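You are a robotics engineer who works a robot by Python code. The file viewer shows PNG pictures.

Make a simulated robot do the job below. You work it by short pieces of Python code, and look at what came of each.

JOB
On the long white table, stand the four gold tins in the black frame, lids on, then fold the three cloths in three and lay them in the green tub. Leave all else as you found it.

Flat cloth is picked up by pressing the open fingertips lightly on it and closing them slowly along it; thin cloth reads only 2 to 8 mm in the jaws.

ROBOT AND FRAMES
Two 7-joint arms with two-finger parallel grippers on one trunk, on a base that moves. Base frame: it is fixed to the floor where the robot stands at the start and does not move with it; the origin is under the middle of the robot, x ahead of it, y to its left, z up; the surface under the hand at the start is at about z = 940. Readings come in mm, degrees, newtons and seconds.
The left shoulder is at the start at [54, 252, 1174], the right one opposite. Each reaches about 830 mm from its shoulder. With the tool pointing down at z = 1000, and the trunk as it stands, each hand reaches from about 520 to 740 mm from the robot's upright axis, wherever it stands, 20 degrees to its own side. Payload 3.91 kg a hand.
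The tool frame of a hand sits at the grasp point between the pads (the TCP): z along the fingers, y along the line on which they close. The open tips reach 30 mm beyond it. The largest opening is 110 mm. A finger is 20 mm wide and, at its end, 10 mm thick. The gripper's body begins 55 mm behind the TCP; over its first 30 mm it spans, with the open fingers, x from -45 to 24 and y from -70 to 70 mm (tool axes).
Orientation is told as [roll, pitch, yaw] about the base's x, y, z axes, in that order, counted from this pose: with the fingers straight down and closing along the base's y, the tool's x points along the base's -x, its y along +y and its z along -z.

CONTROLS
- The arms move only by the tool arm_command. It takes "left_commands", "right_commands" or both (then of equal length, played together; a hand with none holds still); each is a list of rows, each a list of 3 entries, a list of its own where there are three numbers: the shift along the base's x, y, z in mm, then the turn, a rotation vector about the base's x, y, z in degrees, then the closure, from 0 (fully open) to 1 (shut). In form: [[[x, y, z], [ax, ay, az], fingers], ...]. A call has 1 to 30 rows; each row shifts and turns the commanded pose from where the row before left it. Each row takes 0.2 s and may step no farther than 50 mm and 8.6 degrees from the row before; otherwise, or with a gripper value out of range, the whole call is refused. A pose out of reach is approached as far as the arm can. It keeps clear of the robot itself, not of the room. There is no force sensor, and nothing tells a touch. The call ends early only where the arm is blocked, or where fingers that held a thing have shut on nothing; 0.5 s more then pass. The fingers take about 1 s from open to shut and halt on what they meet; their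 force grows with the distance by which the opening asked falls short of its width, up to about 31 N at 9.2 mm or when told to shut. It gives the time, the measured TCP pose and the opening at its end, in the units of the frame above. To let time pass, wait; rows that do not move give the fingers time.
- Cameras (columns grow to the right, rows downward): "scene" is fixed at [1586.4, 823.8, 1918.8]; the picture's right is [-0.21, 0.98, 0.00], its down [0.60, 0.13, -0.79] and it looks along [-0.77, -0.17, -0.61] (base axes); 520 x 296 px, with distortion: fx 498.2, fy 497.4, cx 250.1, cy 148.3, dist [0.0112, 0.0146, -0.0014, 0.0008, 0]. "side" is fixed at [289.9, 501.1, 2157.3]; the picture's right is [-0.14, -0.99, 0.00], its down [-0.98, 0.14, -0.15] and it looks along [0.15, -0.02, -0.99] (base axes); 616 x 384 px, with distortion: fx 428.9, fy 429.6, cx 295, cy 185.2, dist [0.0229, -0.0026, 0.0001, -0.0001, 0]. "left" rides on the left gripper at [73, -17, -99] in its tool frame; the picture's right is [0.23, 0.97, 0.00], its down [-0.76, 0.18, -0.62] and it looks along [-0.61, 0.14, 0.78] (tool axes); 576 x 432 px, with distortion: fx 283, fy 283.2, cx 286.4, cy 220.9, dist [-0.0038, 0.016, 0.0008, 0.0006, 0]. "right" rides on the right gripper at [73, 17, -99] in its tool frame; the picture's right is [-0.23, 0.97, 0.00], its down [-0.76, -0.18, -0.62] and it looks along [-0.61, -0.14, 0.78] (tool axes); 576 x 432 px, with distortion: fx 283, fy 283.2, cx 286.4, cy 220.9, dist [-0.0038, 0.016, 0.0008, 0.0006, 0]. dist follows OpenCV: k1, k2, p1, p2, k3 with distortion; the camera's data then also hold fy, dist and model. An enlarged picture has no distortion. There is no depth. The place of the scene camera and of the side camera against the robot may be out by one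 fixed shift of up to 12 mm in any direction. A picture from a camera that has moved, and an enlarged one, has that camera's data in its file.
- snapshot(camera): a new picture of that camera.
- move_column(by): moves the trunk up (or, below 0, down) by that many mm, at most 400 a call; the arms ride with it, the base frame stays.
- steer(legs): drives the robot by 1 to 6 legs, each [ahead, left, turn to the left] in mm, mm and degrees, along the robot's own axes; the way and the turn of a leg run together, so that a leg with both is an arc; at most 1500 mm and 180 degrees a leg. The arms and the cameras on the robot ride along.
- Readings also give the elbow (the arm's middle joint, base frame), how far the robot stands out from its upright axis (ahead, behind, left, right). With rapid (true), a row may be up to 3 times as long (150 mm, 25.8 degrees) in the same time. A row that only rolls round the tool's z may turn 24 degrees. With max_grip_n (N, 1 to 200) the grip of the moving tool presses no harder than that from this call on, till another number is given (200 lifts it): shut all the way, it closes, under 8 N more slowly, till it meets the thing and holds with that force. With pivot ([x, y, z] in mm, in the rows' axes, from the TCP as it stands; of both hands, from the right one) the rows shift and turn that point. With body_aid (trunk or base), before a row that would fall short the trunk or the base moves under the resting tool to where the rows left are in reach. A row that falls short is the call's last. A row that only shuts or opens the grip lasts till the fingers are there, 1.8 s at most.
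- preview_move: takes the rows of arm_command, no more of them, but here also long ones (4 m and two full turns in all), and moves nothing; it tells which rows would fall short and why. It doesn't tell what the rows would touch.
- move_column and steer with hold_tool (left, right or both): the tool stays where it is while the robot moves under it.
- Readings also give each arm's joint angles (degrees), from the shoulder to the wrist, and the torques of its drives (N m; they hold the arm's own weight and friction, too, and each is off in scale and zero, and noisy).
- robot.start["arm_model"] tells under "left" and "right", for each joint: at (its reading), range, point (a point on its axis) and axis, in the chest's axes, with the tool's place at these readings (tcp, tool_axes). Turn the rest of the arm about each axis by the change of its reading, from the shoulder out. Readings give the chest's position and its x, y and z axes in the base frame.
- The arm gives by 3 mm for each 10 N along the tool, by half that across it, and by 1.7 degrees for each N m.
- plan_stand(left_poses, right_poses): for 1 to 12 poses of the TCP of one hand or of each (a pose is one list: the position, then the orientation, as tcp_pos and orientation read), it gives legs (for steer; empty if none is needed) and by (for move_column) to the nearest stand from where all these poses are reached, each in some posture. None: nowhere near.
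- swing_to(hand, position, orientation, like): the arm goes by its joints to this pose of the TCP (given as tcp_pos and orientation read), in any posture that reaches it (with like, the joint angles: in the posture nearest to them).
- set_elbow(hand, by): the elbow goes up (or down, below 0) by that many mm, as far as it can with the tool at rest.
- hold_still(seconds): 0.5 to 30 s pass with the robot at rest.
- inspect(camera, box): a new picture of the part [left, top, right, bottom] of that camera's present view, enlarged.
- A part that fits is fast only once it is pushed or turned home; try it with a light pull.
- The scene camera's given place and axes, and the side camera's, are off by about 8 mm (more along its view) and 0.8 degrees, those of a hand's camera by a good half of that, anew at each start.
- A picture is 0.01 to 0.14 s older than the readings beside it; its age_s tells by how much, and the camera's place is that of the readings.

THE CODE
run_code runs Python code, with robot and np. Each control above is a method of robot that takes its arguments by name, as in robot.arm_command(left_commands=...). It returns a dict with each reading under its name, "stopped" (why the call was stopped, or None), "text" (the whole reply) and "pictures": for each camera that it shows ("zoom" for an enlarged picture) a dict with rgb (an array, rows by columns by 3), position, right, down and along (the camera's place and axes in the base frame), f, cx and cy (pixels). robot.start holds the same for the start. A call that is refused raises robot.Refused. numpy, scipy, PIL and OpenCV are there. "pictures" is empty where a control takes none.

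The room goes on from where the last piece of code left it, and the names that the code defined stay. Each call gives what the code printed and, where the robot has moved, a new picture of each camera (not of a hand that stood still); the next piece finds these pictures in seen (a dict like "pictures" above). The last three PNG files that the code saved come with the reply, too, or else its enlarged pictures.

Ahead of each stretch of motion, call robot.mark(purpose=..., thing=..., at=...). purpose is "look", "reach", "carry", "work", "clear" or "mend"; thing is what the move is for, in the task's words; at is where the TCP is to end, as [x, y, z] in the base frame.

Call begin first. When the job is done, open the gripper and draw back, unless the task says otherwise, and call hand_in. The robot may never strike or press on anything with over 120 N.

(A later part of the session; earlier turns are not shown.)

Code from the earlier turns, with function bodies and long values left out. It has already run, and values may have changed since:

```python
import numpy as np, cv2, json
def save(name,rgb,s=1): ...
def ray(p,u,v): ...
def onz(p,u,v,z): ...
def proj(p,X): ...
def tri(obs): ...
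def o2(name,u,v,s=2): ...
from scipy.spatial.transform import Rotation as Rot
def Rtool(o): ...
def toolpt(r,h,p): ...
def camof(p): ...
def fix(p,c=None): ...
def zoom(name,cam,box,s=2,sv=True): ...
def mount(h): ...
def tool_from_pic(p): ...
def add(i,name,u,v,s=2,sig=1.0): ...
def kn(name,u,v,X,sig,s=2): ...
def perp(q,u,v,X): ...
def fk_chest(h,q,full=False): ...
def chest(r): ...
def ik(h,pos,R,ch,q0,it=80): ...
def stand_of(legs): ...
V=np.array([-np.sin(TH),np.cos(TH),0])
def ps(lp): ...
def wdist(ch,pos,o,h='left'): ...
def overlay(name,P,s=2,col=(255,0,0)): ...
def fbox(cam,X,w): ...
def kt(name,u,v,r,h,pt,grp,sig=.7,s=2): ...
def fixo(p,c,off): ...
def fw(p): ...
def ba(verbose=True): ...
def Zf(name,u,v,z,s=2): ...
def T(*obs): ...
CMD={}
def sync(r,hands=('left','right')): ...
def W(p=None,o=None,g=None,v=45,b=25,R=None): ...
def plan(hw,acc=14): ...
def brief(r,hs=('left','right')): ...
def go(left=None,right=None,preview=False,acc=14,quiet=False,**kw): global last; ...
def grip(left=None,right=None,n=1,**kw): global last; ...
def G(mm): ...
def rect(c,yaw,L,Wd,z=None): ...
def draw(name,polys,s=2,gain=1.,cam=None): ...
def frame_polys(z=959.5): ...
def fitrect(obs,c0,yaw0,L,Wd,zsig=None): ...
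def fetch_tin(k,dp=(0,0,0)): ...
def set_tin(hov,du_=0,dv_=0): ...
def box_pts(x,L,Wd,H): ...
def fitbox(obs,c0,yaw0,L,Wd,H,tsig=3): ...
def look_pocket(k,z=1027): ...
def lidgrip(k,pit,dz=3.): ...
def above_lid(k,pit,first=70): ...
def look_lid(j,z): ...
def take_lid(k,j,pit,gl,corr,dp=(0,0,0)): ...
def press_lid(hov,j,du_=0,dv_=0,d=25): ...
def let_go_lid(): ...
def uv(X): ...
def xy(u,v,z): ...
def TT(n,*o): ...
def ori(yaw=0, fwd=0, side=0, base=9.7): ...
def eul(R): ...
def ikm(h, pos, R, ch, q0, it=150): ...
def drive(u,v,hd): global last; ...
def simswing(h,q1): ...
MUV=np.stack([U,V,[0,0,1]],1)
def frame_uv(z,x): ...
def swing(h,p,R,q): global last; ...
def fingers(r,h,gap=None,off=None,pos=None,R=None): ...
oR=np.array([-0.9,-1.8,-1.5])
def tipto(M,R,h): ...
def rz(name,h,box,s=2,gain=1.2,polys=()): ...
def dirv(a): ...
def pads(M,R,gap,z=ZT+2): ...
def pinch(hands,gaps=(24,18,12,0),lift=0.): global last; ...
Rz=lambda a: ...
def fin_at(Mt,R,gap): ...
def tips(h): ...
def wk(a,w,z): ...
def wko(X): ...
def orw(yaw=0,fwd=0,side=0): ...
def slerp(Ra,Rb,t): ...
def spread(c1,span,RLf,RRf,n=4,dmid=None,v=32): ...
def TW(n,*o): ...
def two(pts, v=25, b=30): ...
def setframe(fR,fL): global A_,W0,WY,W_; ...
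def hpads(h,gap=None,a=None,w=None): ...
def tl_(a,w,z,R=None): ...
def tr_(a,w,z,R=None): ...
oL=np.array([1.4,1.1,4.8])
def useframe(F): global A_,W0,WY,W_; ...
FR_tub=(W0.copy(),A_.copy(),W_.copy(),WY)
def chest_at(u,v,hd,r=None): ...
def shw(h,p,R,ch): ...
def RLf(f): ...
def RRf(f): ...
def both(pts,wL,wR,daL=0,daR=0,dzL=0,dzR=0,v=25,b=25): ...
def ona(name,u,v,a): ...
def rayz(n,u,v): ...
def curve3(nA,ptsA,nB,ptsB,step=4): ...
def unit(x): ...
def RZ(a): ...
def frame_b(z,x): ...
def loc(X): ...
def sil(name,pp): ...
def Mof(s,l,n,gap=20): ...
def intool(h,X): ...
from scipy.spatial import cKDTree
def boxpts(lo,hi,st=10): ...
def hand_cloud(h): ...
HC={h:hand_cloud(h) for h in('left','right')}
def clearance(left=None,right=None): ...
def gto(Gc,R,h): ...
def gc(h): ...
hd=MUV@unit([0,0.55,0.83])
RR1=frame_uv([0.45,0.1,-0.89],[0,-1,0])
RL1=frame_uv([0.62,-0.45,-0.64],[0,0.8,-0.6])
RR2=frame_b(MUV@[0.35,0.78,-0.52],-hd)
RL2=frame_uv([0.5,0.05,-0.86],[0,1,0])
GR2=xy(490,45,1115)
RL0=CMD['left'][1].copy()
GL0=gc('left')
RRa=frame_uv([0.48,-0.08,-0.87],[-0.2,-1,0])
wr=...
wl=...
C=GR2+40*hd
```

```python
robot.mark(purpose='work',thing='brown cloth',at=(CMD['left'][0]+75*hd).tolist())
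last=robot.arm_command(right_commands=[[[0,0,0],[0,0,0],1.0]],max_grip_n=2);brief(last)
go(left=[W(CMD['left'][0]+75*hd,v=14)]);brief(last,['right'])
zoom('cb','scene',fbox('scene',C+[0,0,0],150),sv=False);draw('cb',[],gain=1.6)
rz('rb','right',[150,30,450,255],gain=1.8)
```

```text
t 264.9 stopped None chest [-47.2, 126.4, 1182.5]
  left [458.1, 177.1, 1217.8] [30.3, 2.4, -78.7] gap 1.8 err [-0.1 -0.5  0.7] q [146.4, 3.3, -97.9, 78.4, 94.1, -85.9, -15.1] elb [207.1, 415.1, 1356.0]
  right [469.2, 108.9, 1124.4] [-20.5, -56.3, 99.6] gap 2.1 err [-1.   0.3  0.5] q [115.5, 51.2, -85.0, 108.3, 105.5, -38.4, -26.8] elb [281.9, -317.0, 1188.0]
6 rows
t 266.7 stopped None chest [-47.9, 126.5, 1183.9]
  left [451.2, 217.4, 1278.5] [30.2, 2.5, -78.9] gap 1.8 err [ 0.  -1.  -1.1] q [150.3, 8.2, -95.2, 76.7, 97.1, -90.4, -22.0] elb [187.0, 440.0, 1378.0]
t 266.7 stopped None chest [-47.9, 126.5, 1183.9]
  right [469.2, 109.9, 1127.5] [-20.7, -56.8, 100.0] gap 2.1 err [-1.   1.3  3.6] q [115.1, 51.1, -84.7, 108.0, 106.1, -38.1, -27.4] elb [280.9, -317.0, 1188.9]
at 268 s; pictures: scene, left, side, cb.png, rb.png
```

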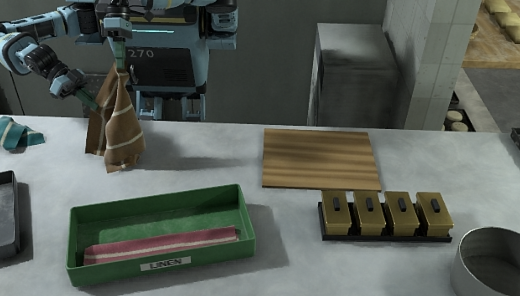

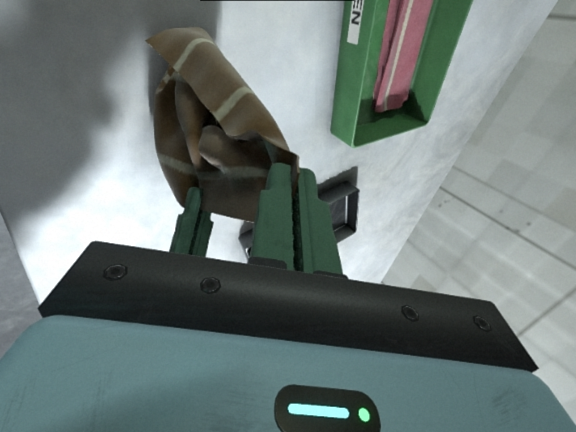

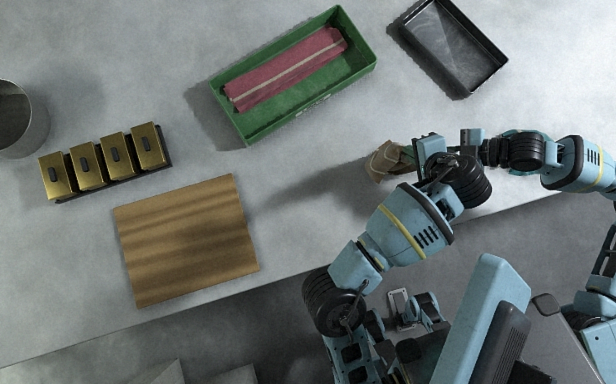

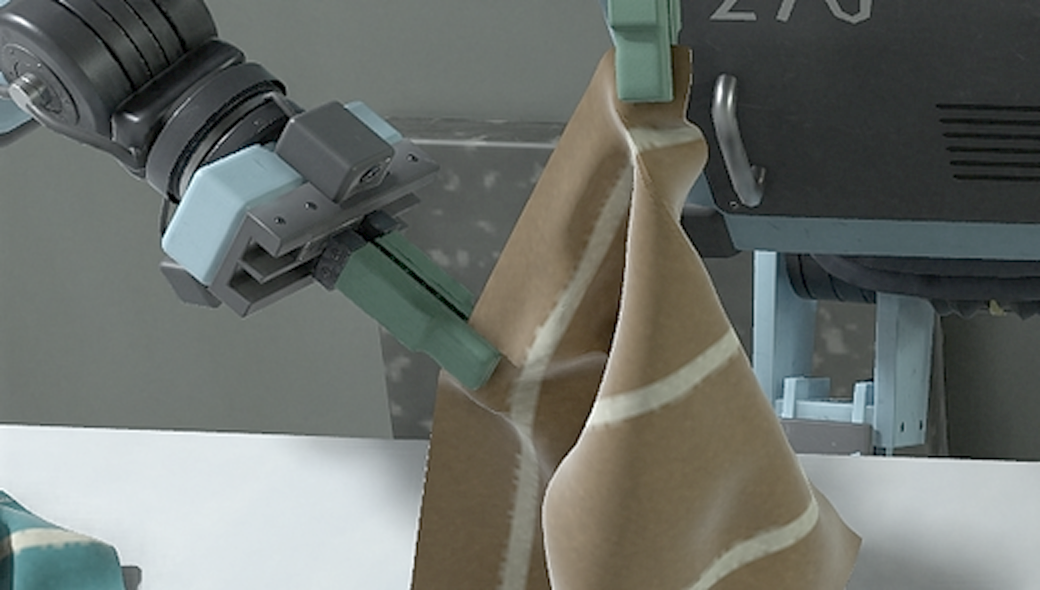

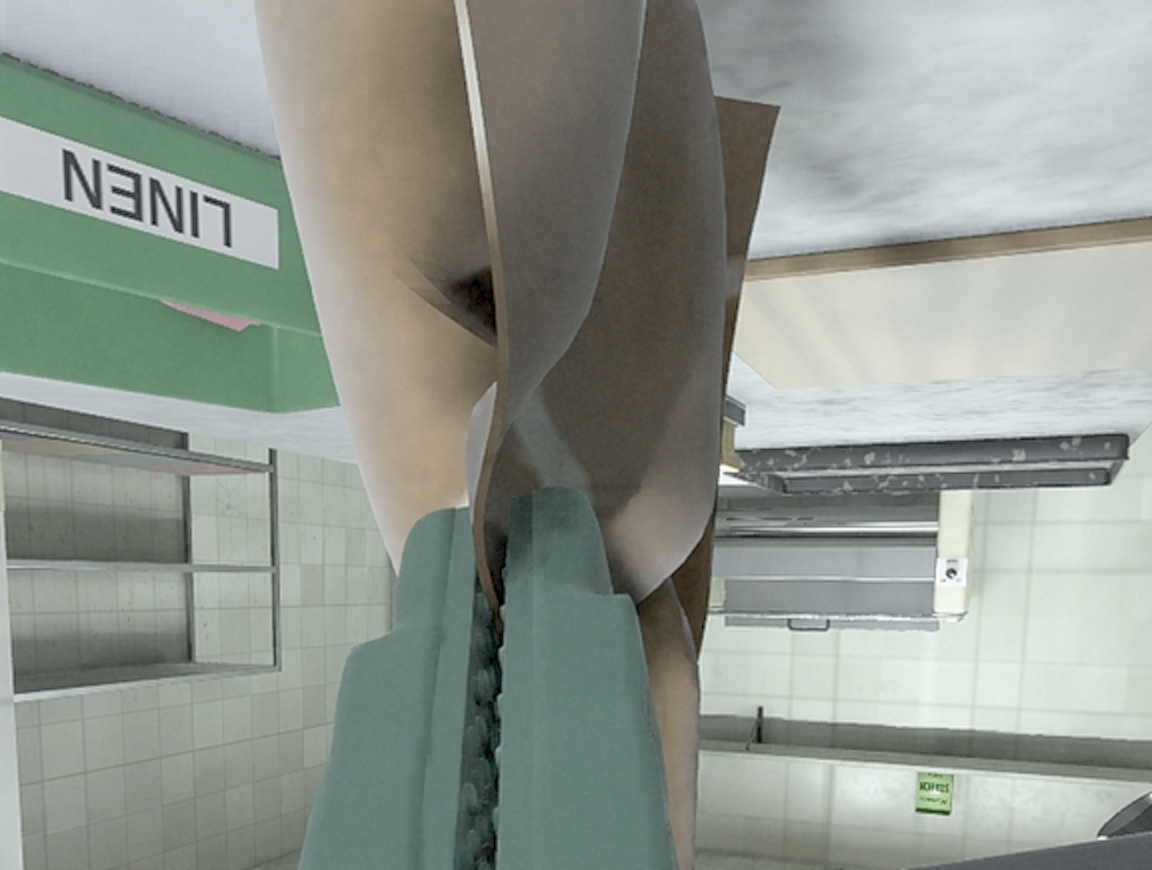

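```python
hd2=MUV@unit([0,0.66,0.75]);GR3=xy(490,30,1115)
RR3=frame_b(MUV@[0.38,0.70,-0.61],-hd2)
wl=[W(gto(GR3+275*hd2,RL2,'left'),R=RL2,v=18)];wr=[W(gto(GR3,RR3,'right'),R=RR3,v=18)]
robot.mark(purpose='work',thing='brown cloth',at=wl[-1]['p'].tolist())
go(left=wl,right=wr)
zoom('cb','scene',fbox('scene',GR3+80*hd2,200),sv=False);draw('cb',[],gain=1.6)
rz('rb','right',[130,0,470,255],gain=1.8);zoom('sb','side',fbox('side',GR3,120),sv=False);draw('sb',[],gain=1.6)
```

```text
6 rows
t 270.1 stopped None chest [-47.0, 126.6, 1181.9]
  left [438.7, 288.6, 1342.5] [30.2, 2.4, -78.9] gap 1.8 err [-0.3 -1.  -1. ] q [155.3, 15.9, -93.4, 74.5, 99.9, -95.6, -31.6] elb [158.1, 481.1, 1393.9]
  right [471.6, 98.0, 1128.5] [-22.6, -49.5, 100.4] gap 2.1 err [-0.3  2.7  2.8] q [119.4, 51.1, -86.5, 108.6, 101.4, -43.9, -24.0] elb [281.0, -317.1, 1201.9]
at 272 s; pictures: scene, right, left, side, cb.png, rb.png, sb.png
```

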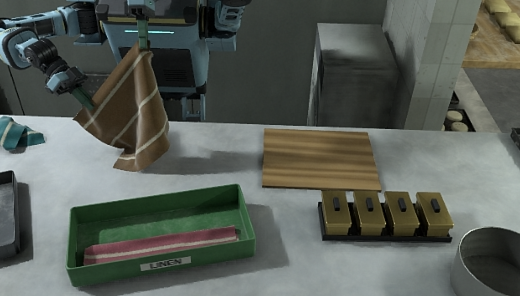

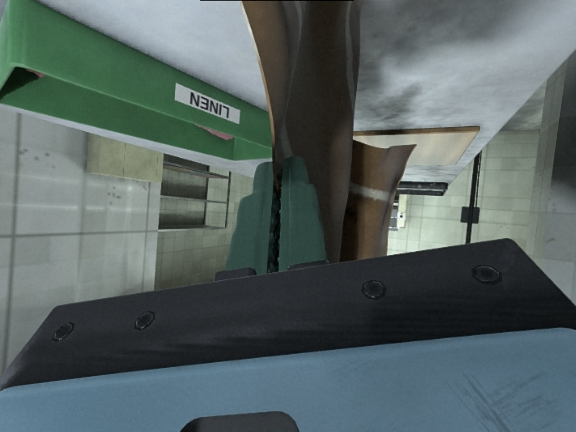

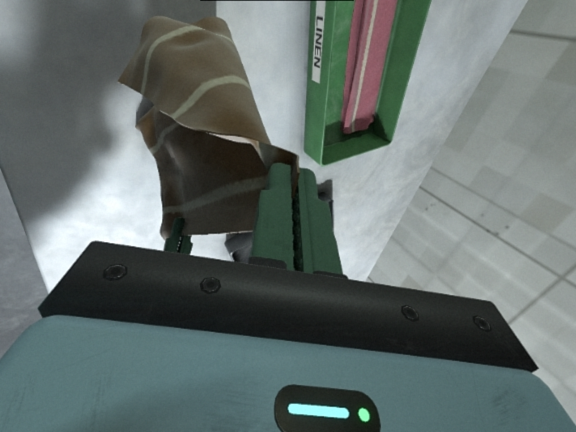

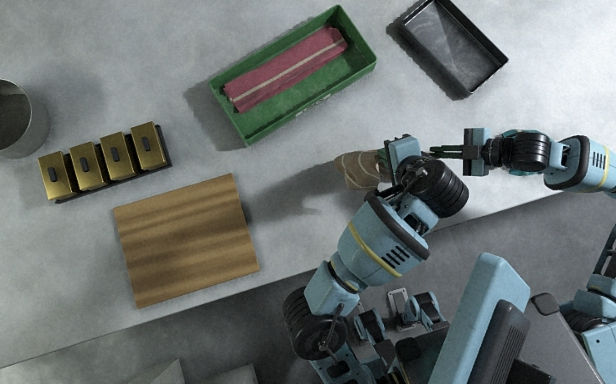

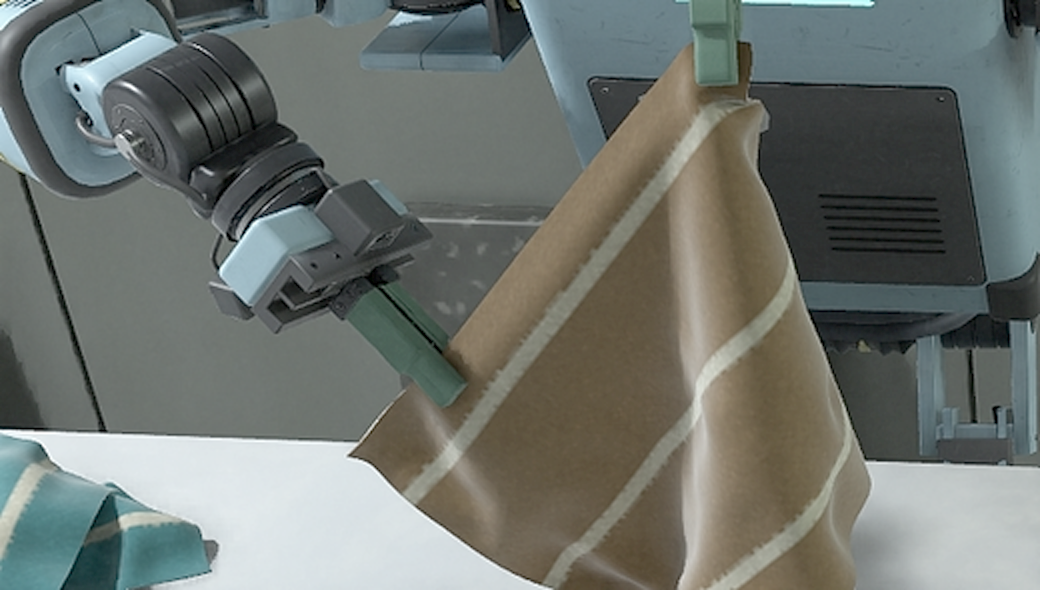

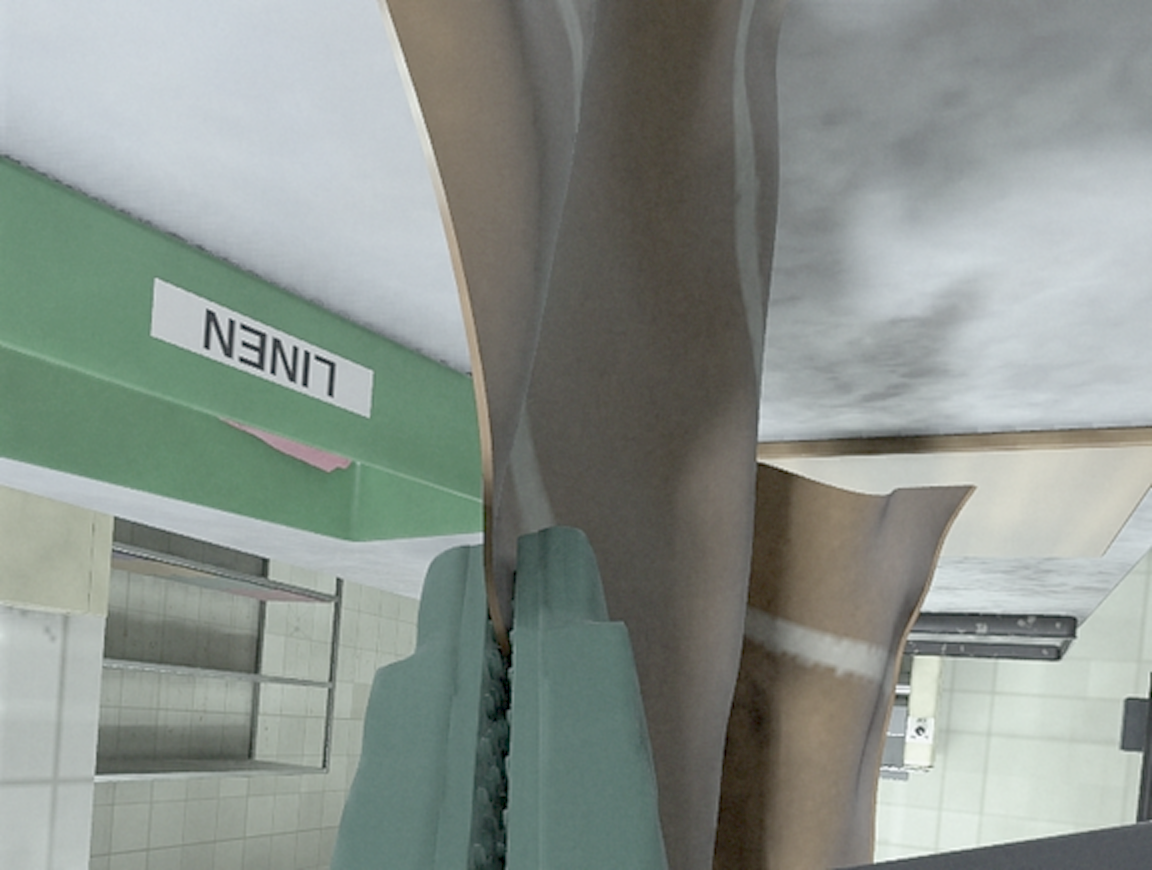

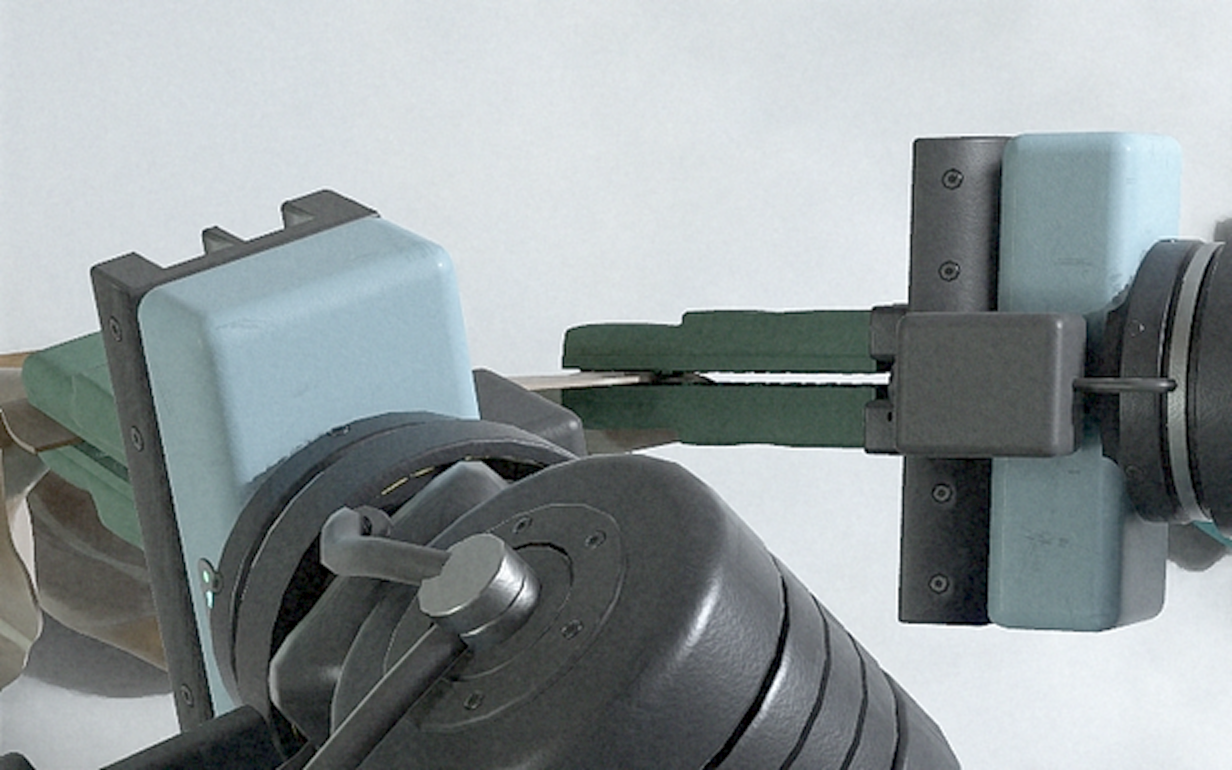

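```python
def pairpath(c1,d1,L1,RLf_,RRf_,n=4,v=32,Ls=None):
    gl,gr=gc('left'),gc('right');c0=(gl+gr)/2;d0=gl-gr;L0=np.linalg.norm(d0);d0/=L0
    rv=np.cross(d0,d1);ang=np.arctan2(np.linalg.norm(rv),d0@d1);rv=rv/np.linalg.norm(rv)*ang;wl,wr=[],[]
    for i in range(1,n+1):
        t=i/n;d=Rot.from_rotvec(rv*t).apply(d0);c=c0+(c1-c0)*t;L=L0+(L1-L0)*t if Ls is None else Ls[i-1]
        Rl=slerp(CMD['left'][1],RLf_,t);Rr=slerp(CMD['right'][1],RRf_,t)
        wl.append(W(gto(c+d*L/2,Rl,'left'),R=Rl,v=v,b=30));wr.append(W(gto(c-d*L/2,Rr,'right'),R=Rr,v=v,b=30))
    return wl,wr
wl,wr=pairpath(xy(500,130,1315),V,331,ori(-90,30),ori(90,30),v=28)
clearance(wl,wr);r=go(left=wl,right=wr,preview=True)
if 'short' not in r['text']:
    robot.mark(purpose='work',thing='brown cloth',at=wr[-1]['p'].tolist())
    go(left=wl,right=wr)
    zoom('cb','scene',fbox('scene',xy(500,130,1190),260),sv=False);draw('cb',[],gain=1.6)
    rz('rb','right',[160,40,420,235],gain=1.8);rz('lb','left',[160,40,420,235],gain=1.8)
```

```text
clear [226, 228, 233, 237, 236, 235, 234, 233, 233, 232, 231, 232, 233] 
zmin 1090 grip dist [275, 276, 281, 286, 291, 296, 302, 306, 312, 317, 322, 327, 331]
12 rows: every row is in reach
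12 rows
t 275.5 stopped None chest [-47.3, 126.4, 1182.5]
  left [434.4, 372.1, 1339.2] [29.9, -0.3, -80.3] gap 1.8 err [-0.2 -2.8  2.1] q [154.0, 28.6, -93.1, 80.4, 99.5, -93.7, -38.0] elb [134.9, 548.1, 1376.0]
  right [486.5, 48.6, 1331.1] [-29.9, -0.2, 100.0] gap 2.1 err [-1.6  2.8  0.3] q [152.8, 30.2, -91.8, 82.9, 98.4, -94.0, -37.3] elb [266.0, -219.1, 1367.9]
at 277 s; pictures: scene, right, left, side, cb.png, rb.png, lb.png
```

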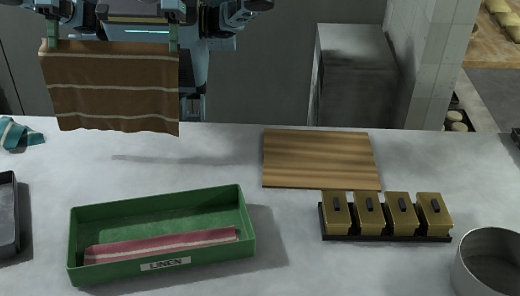

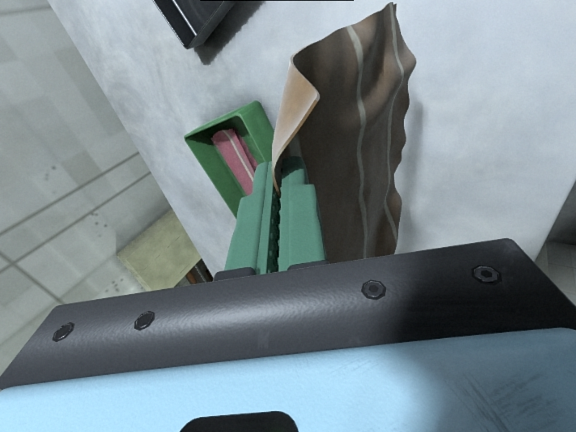

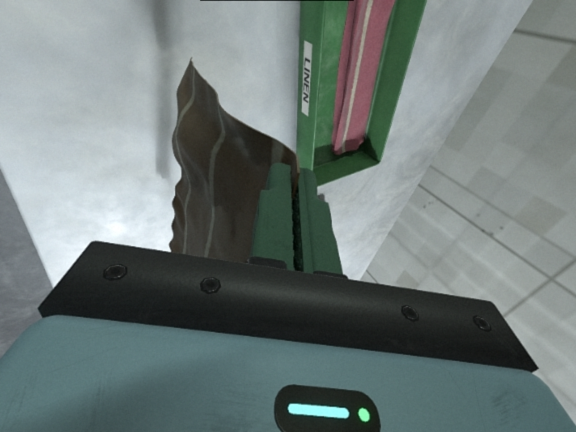

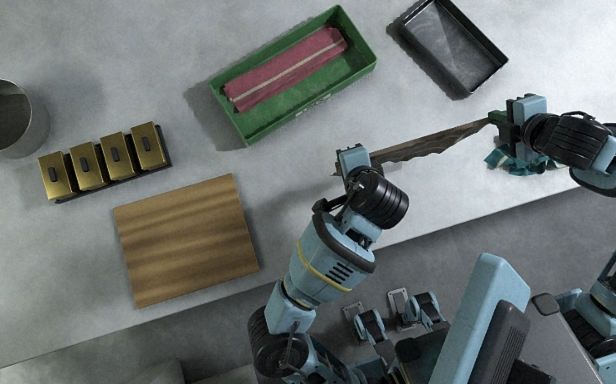

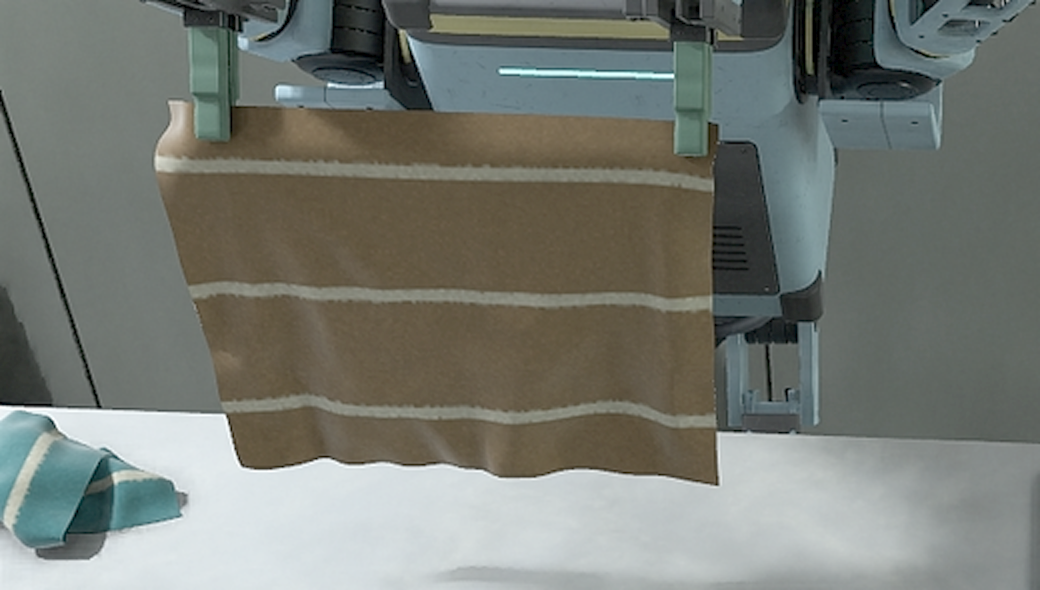

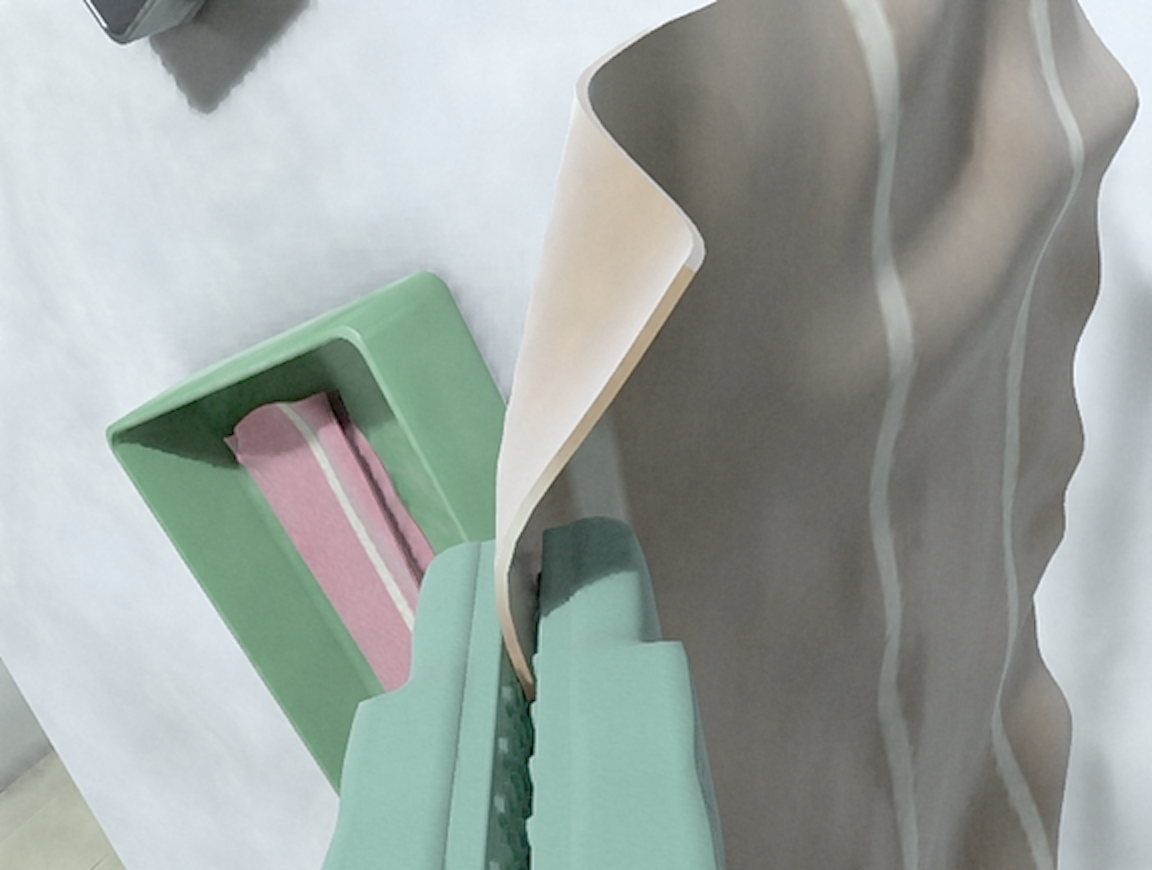

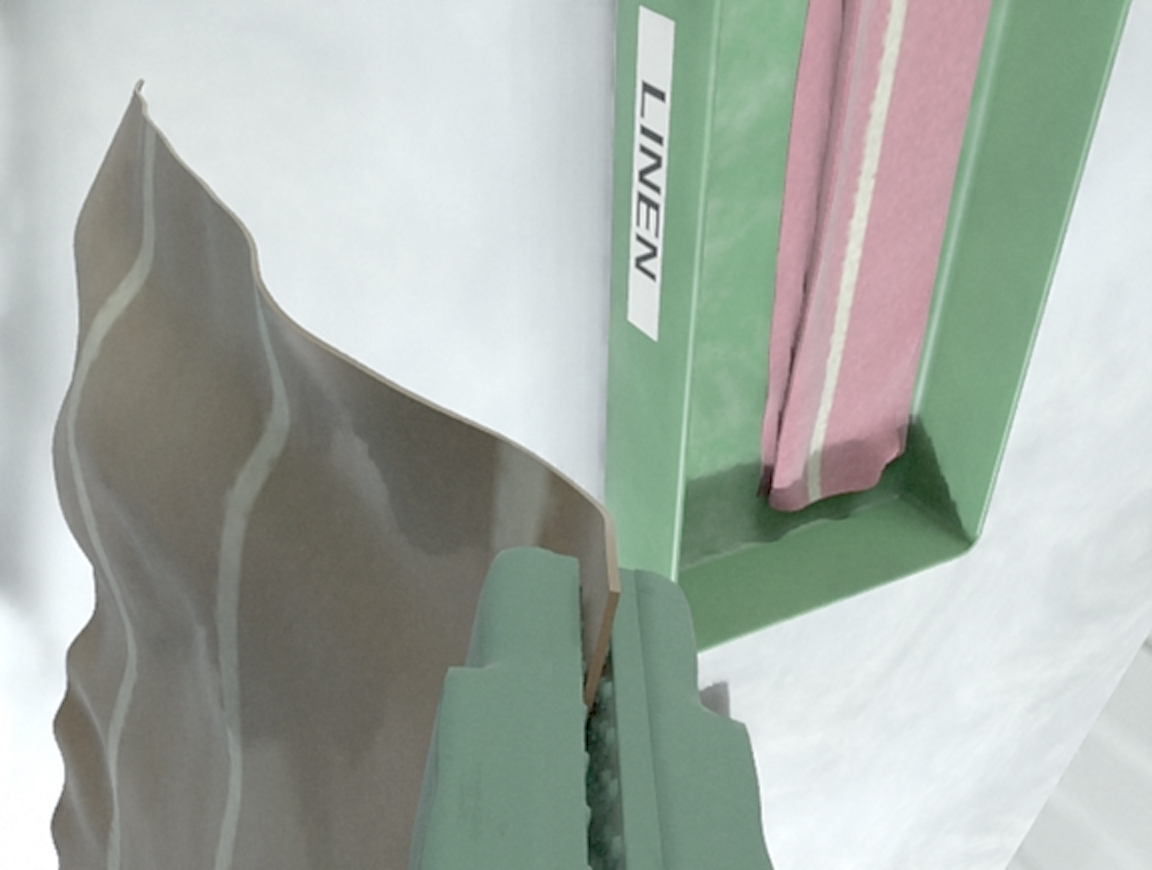

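```python
X,e=T(('rb',692,265),('cb',170,100));print('R corner',intool('right',X),e)
X,e=T(('lb',614,592),('cb',717,125));print('L corner',intool('left',X),e)
X,e=T(('lb',141,82),('cb',718,485));print('L low',uv(X),e)
rz('ra','right',[300,0,480,135],gain=1.8)
zoom('sb','side',fbox('side',xy(500,130,1150),220),sv=False);draw('sb',[],gain=1.6)
print(uv(tips('left')),uv(tips('right')))
```

```text
R corner [ 41.9  22.2 -29.6] [1.4, 1.4]
L corner [ 16.9   0.2 -20.4] [0.2, 0.2]
L low [ 524.2  291.9 1046.7] [2.2, 2.2]
[ 505.   295.5 1306.3] [ 505.   -35.5 1306.3]
at 277 s; pictures: ra.png, sb.png
```

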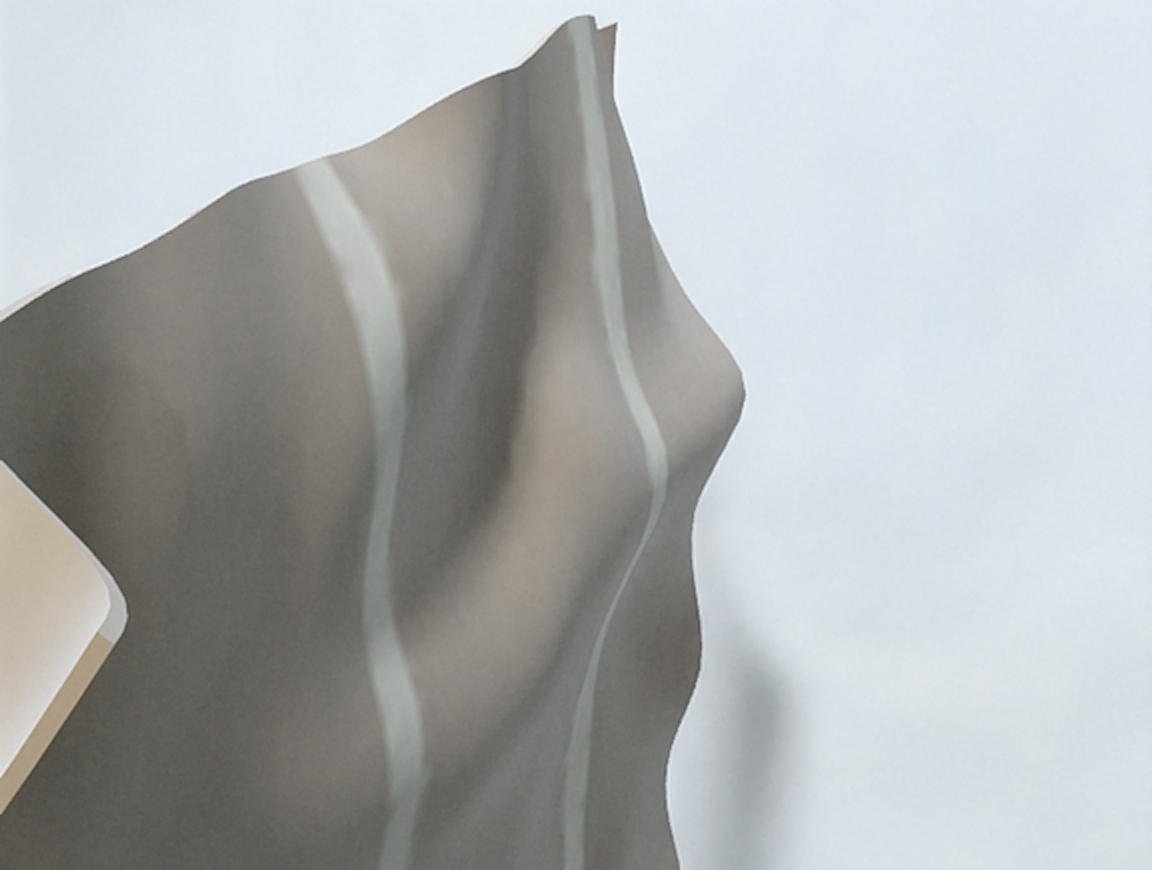

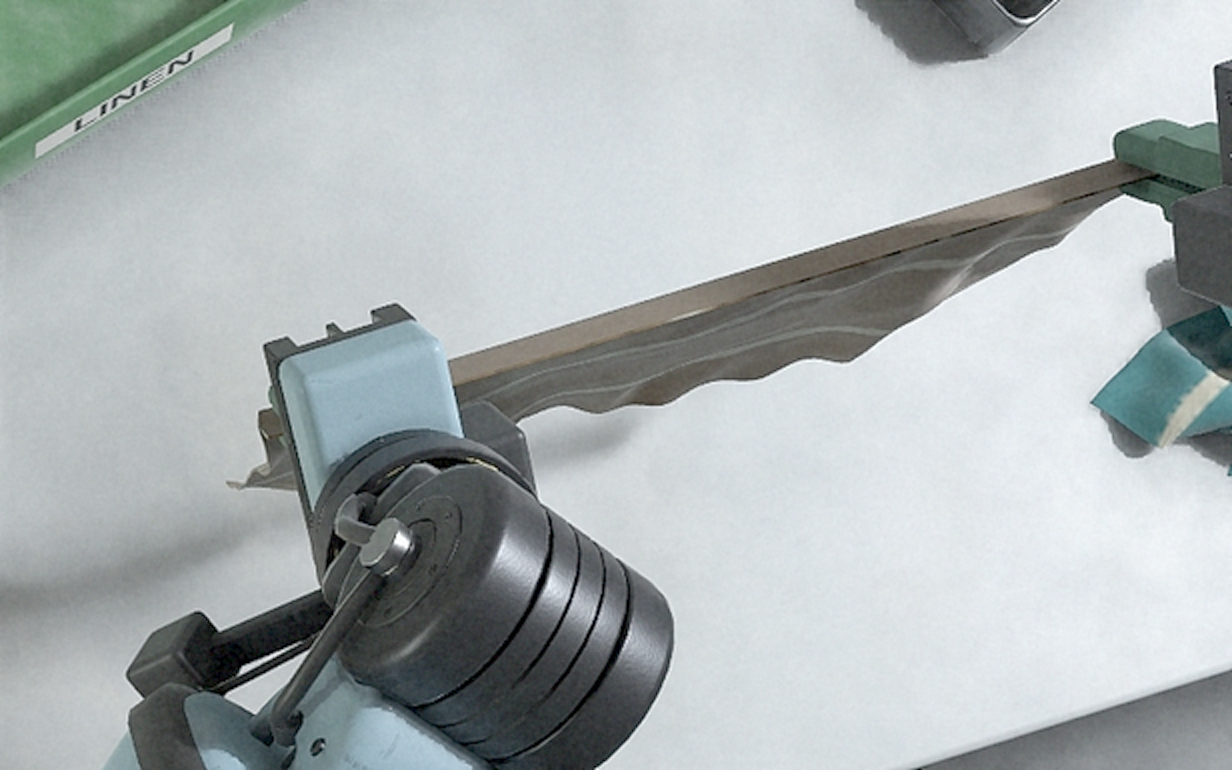

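```python
wl=[W(CMD['left'][0]+11*V,v=12)];wr=[W(CMD['right'][0]-18*V,v=12)]
robot.mark(purpose='work',thing='brown cloth',at=wr[-1]['p'].tolist())
go(left=wl,right=wr)
last=robot.arm_command(right_commands=[[[0,0,0],[0,0,0],1.0],[(7*V).tolist(),[0,0,0],1.0]],max_grip_n=200);CMD['right'][0]=CMD['right'][0]+7*V;brief(last)
zoom('cb','scene',fbox('scene',xy(500,130,1190),260),sv=False);draw('cb',[],gain=1.6)
rz('rb','right',[160,40,420,235],gain=1.8)
```

```text
2 rows
t 277.9 stopped None chest [-47.4, 126.3, 1182.6]
  left [432.9, 382.7, 1339.1] [30.0, -0.3, -80.4] gap 1.8 err [ 0.1 -3.1  2. ] q [153.9, 30.0, -92.9, 80.9, 99.3, -93.9, -38.8] elb [131.1, 555.0, 1373.0]
  right [489.8, 31.6, 1331.3] [-30.0, -0.3, 100.0] gap 2.4 err [-1.3  3.6  0.5] q [152.6, 32.5, -91.5, 83.6, 98.1, -94.2, -38.8] elb [263.9, -232.0, 1364.0]
t 279.0 stopped None chest [-47.4, 126.6, 1182.6]
  left [433.0, 384.7, 1338.8] [29.9, -0.1, -80.2] gap 1.8 err [ 0.2 -1.1  1.7] q [153.9, 30.0, -93.0, 80.9, 99.1, -94.0, -38.9] elb [131.1, 555.0, 1373.0]
  right [489.4, 37.2, 1330.6] [-30.0, -0.1, 100.0] gap 2.1 err [-0.5  2.3 -0.2] q [152.4, 31.7, -91.4, 83.3, 97.9, -94.3, -38.4] elb [265.9, -226.9, 1365.0]
at 280 s; pictures: scene, right, left, side, cb.png, rb.png
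```

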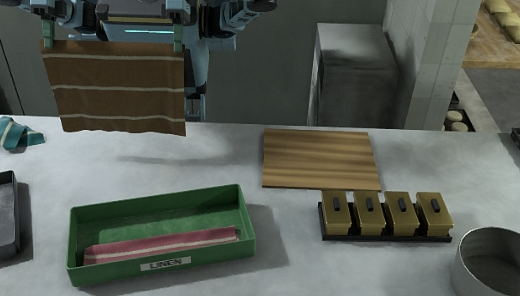

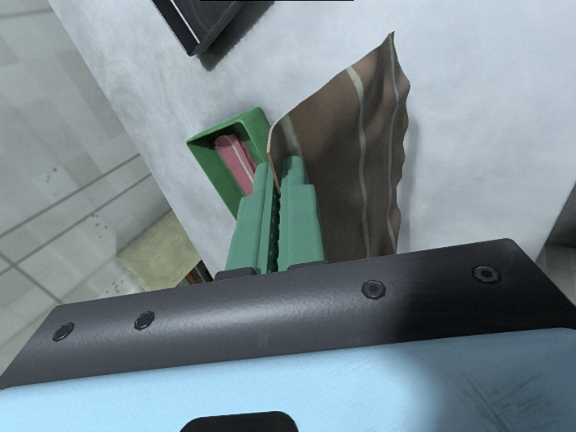

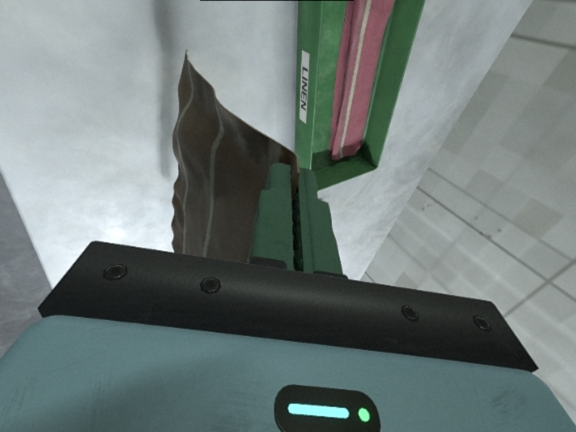

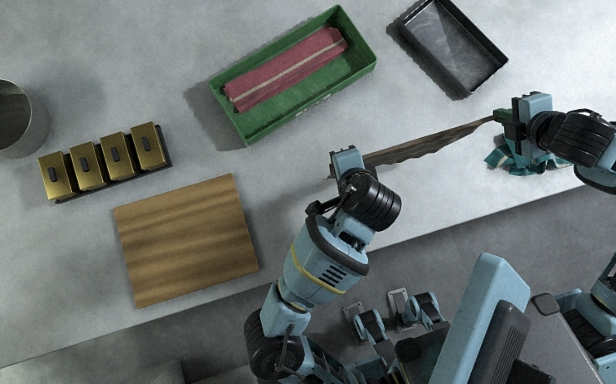

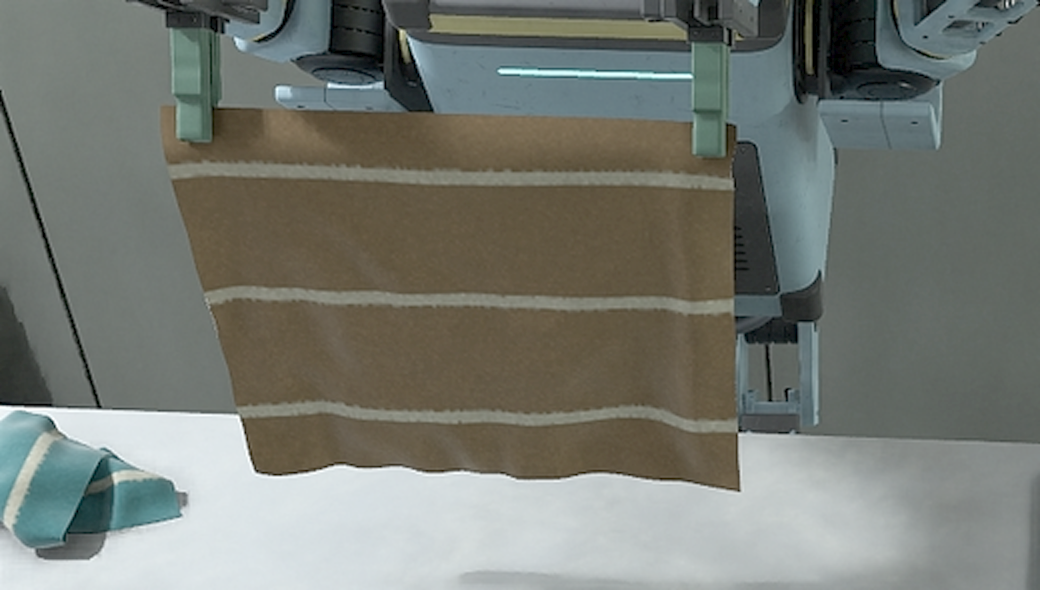

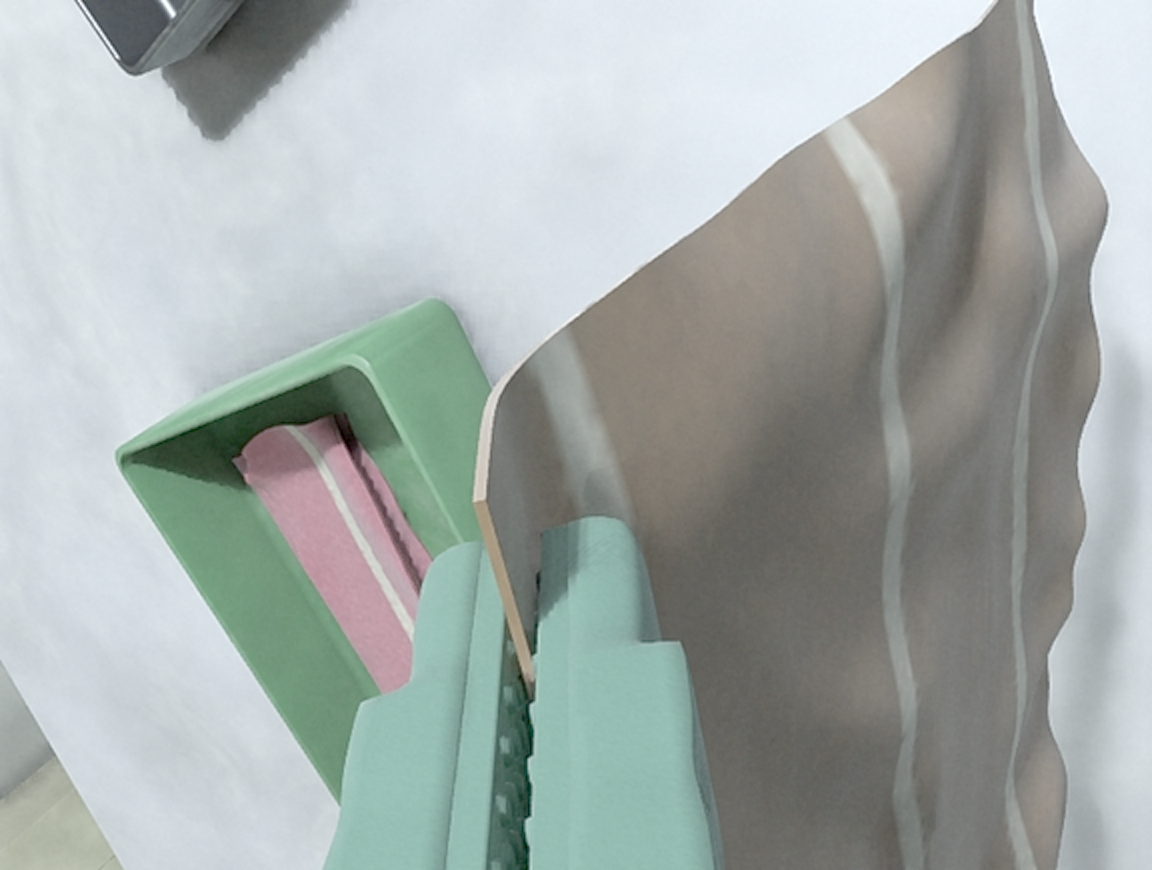

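```python
useframe(FR_tub)
robot.mark(purpose='carry',thing='brown cloth',at=tr_(-166,-175,1306,RRf(30)).tolist())
drive(135,115,24.6)
print(wko(tips('left')),wko(tips('right')),wko(np.r_[last['robot x, y, heading'][:2],0]))
leg1=[(-70,1300,36,30),(22,1268,42,24),(34,1228,42,14),(24,1219,40,12),(-44,1190,28,16),(-78,1156,20,14),(-96,1114,14,12)]
leg2=[(-52,1092,18,14),(-16,1056,24,14),(2,1022,28,12)]
leg3=[(-20,1010,22,12),(-42,990,16,12),(-56,962,12,8)]
wl,wr=both(leg1+leg2+leg3,175,-175,b=12)
r=go(left=wl,right=wr,preview=True)
zoom('cb','scene',fbox('scene',wk(-160,0,1150),260),sv=False);draw('cb',[],gain=1.6)
rz('lb','left',[120,10,400,220],gain=1.8);rz('rb','right',[220,0,500,210],gain=1.8)
```

```text
[np.float64(195.86394003638813), np.float64(-43.753848119302496), 14.900000000000002] [115.4, 136.4, 24.9] None
t 281.7 stopped None chest [149.4, 150.5, 1182.8]
  left [546.1, 523.5, 1339.5] [30.1, -0.2, -65.5] gap 1.8 err [0. 0. 0.] q [153.9, 30.3, -92.9, 81.2, 99.1, -93.9, -39.0] elb [211.0, 612.0, 1371.9]
  right [690.6, 201.6, 1331.2] [-30.0, -0.1, 114.9] gap 2.1 err [0. 0. 0.] q [152.4, 31.8, -91.4, 83.4, 97.9, -94.4, -38.4] elb [542.9, -110.9, 1365.0]
[-164.3  186.1 1308.7] [-163.7 -164.8 1306.7] [-730.4   14.1    0. ]
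44 rows: every row is in reach
at 284 s; pictures: scene, right, left, side, cb.png, lb.png, rb.png
```

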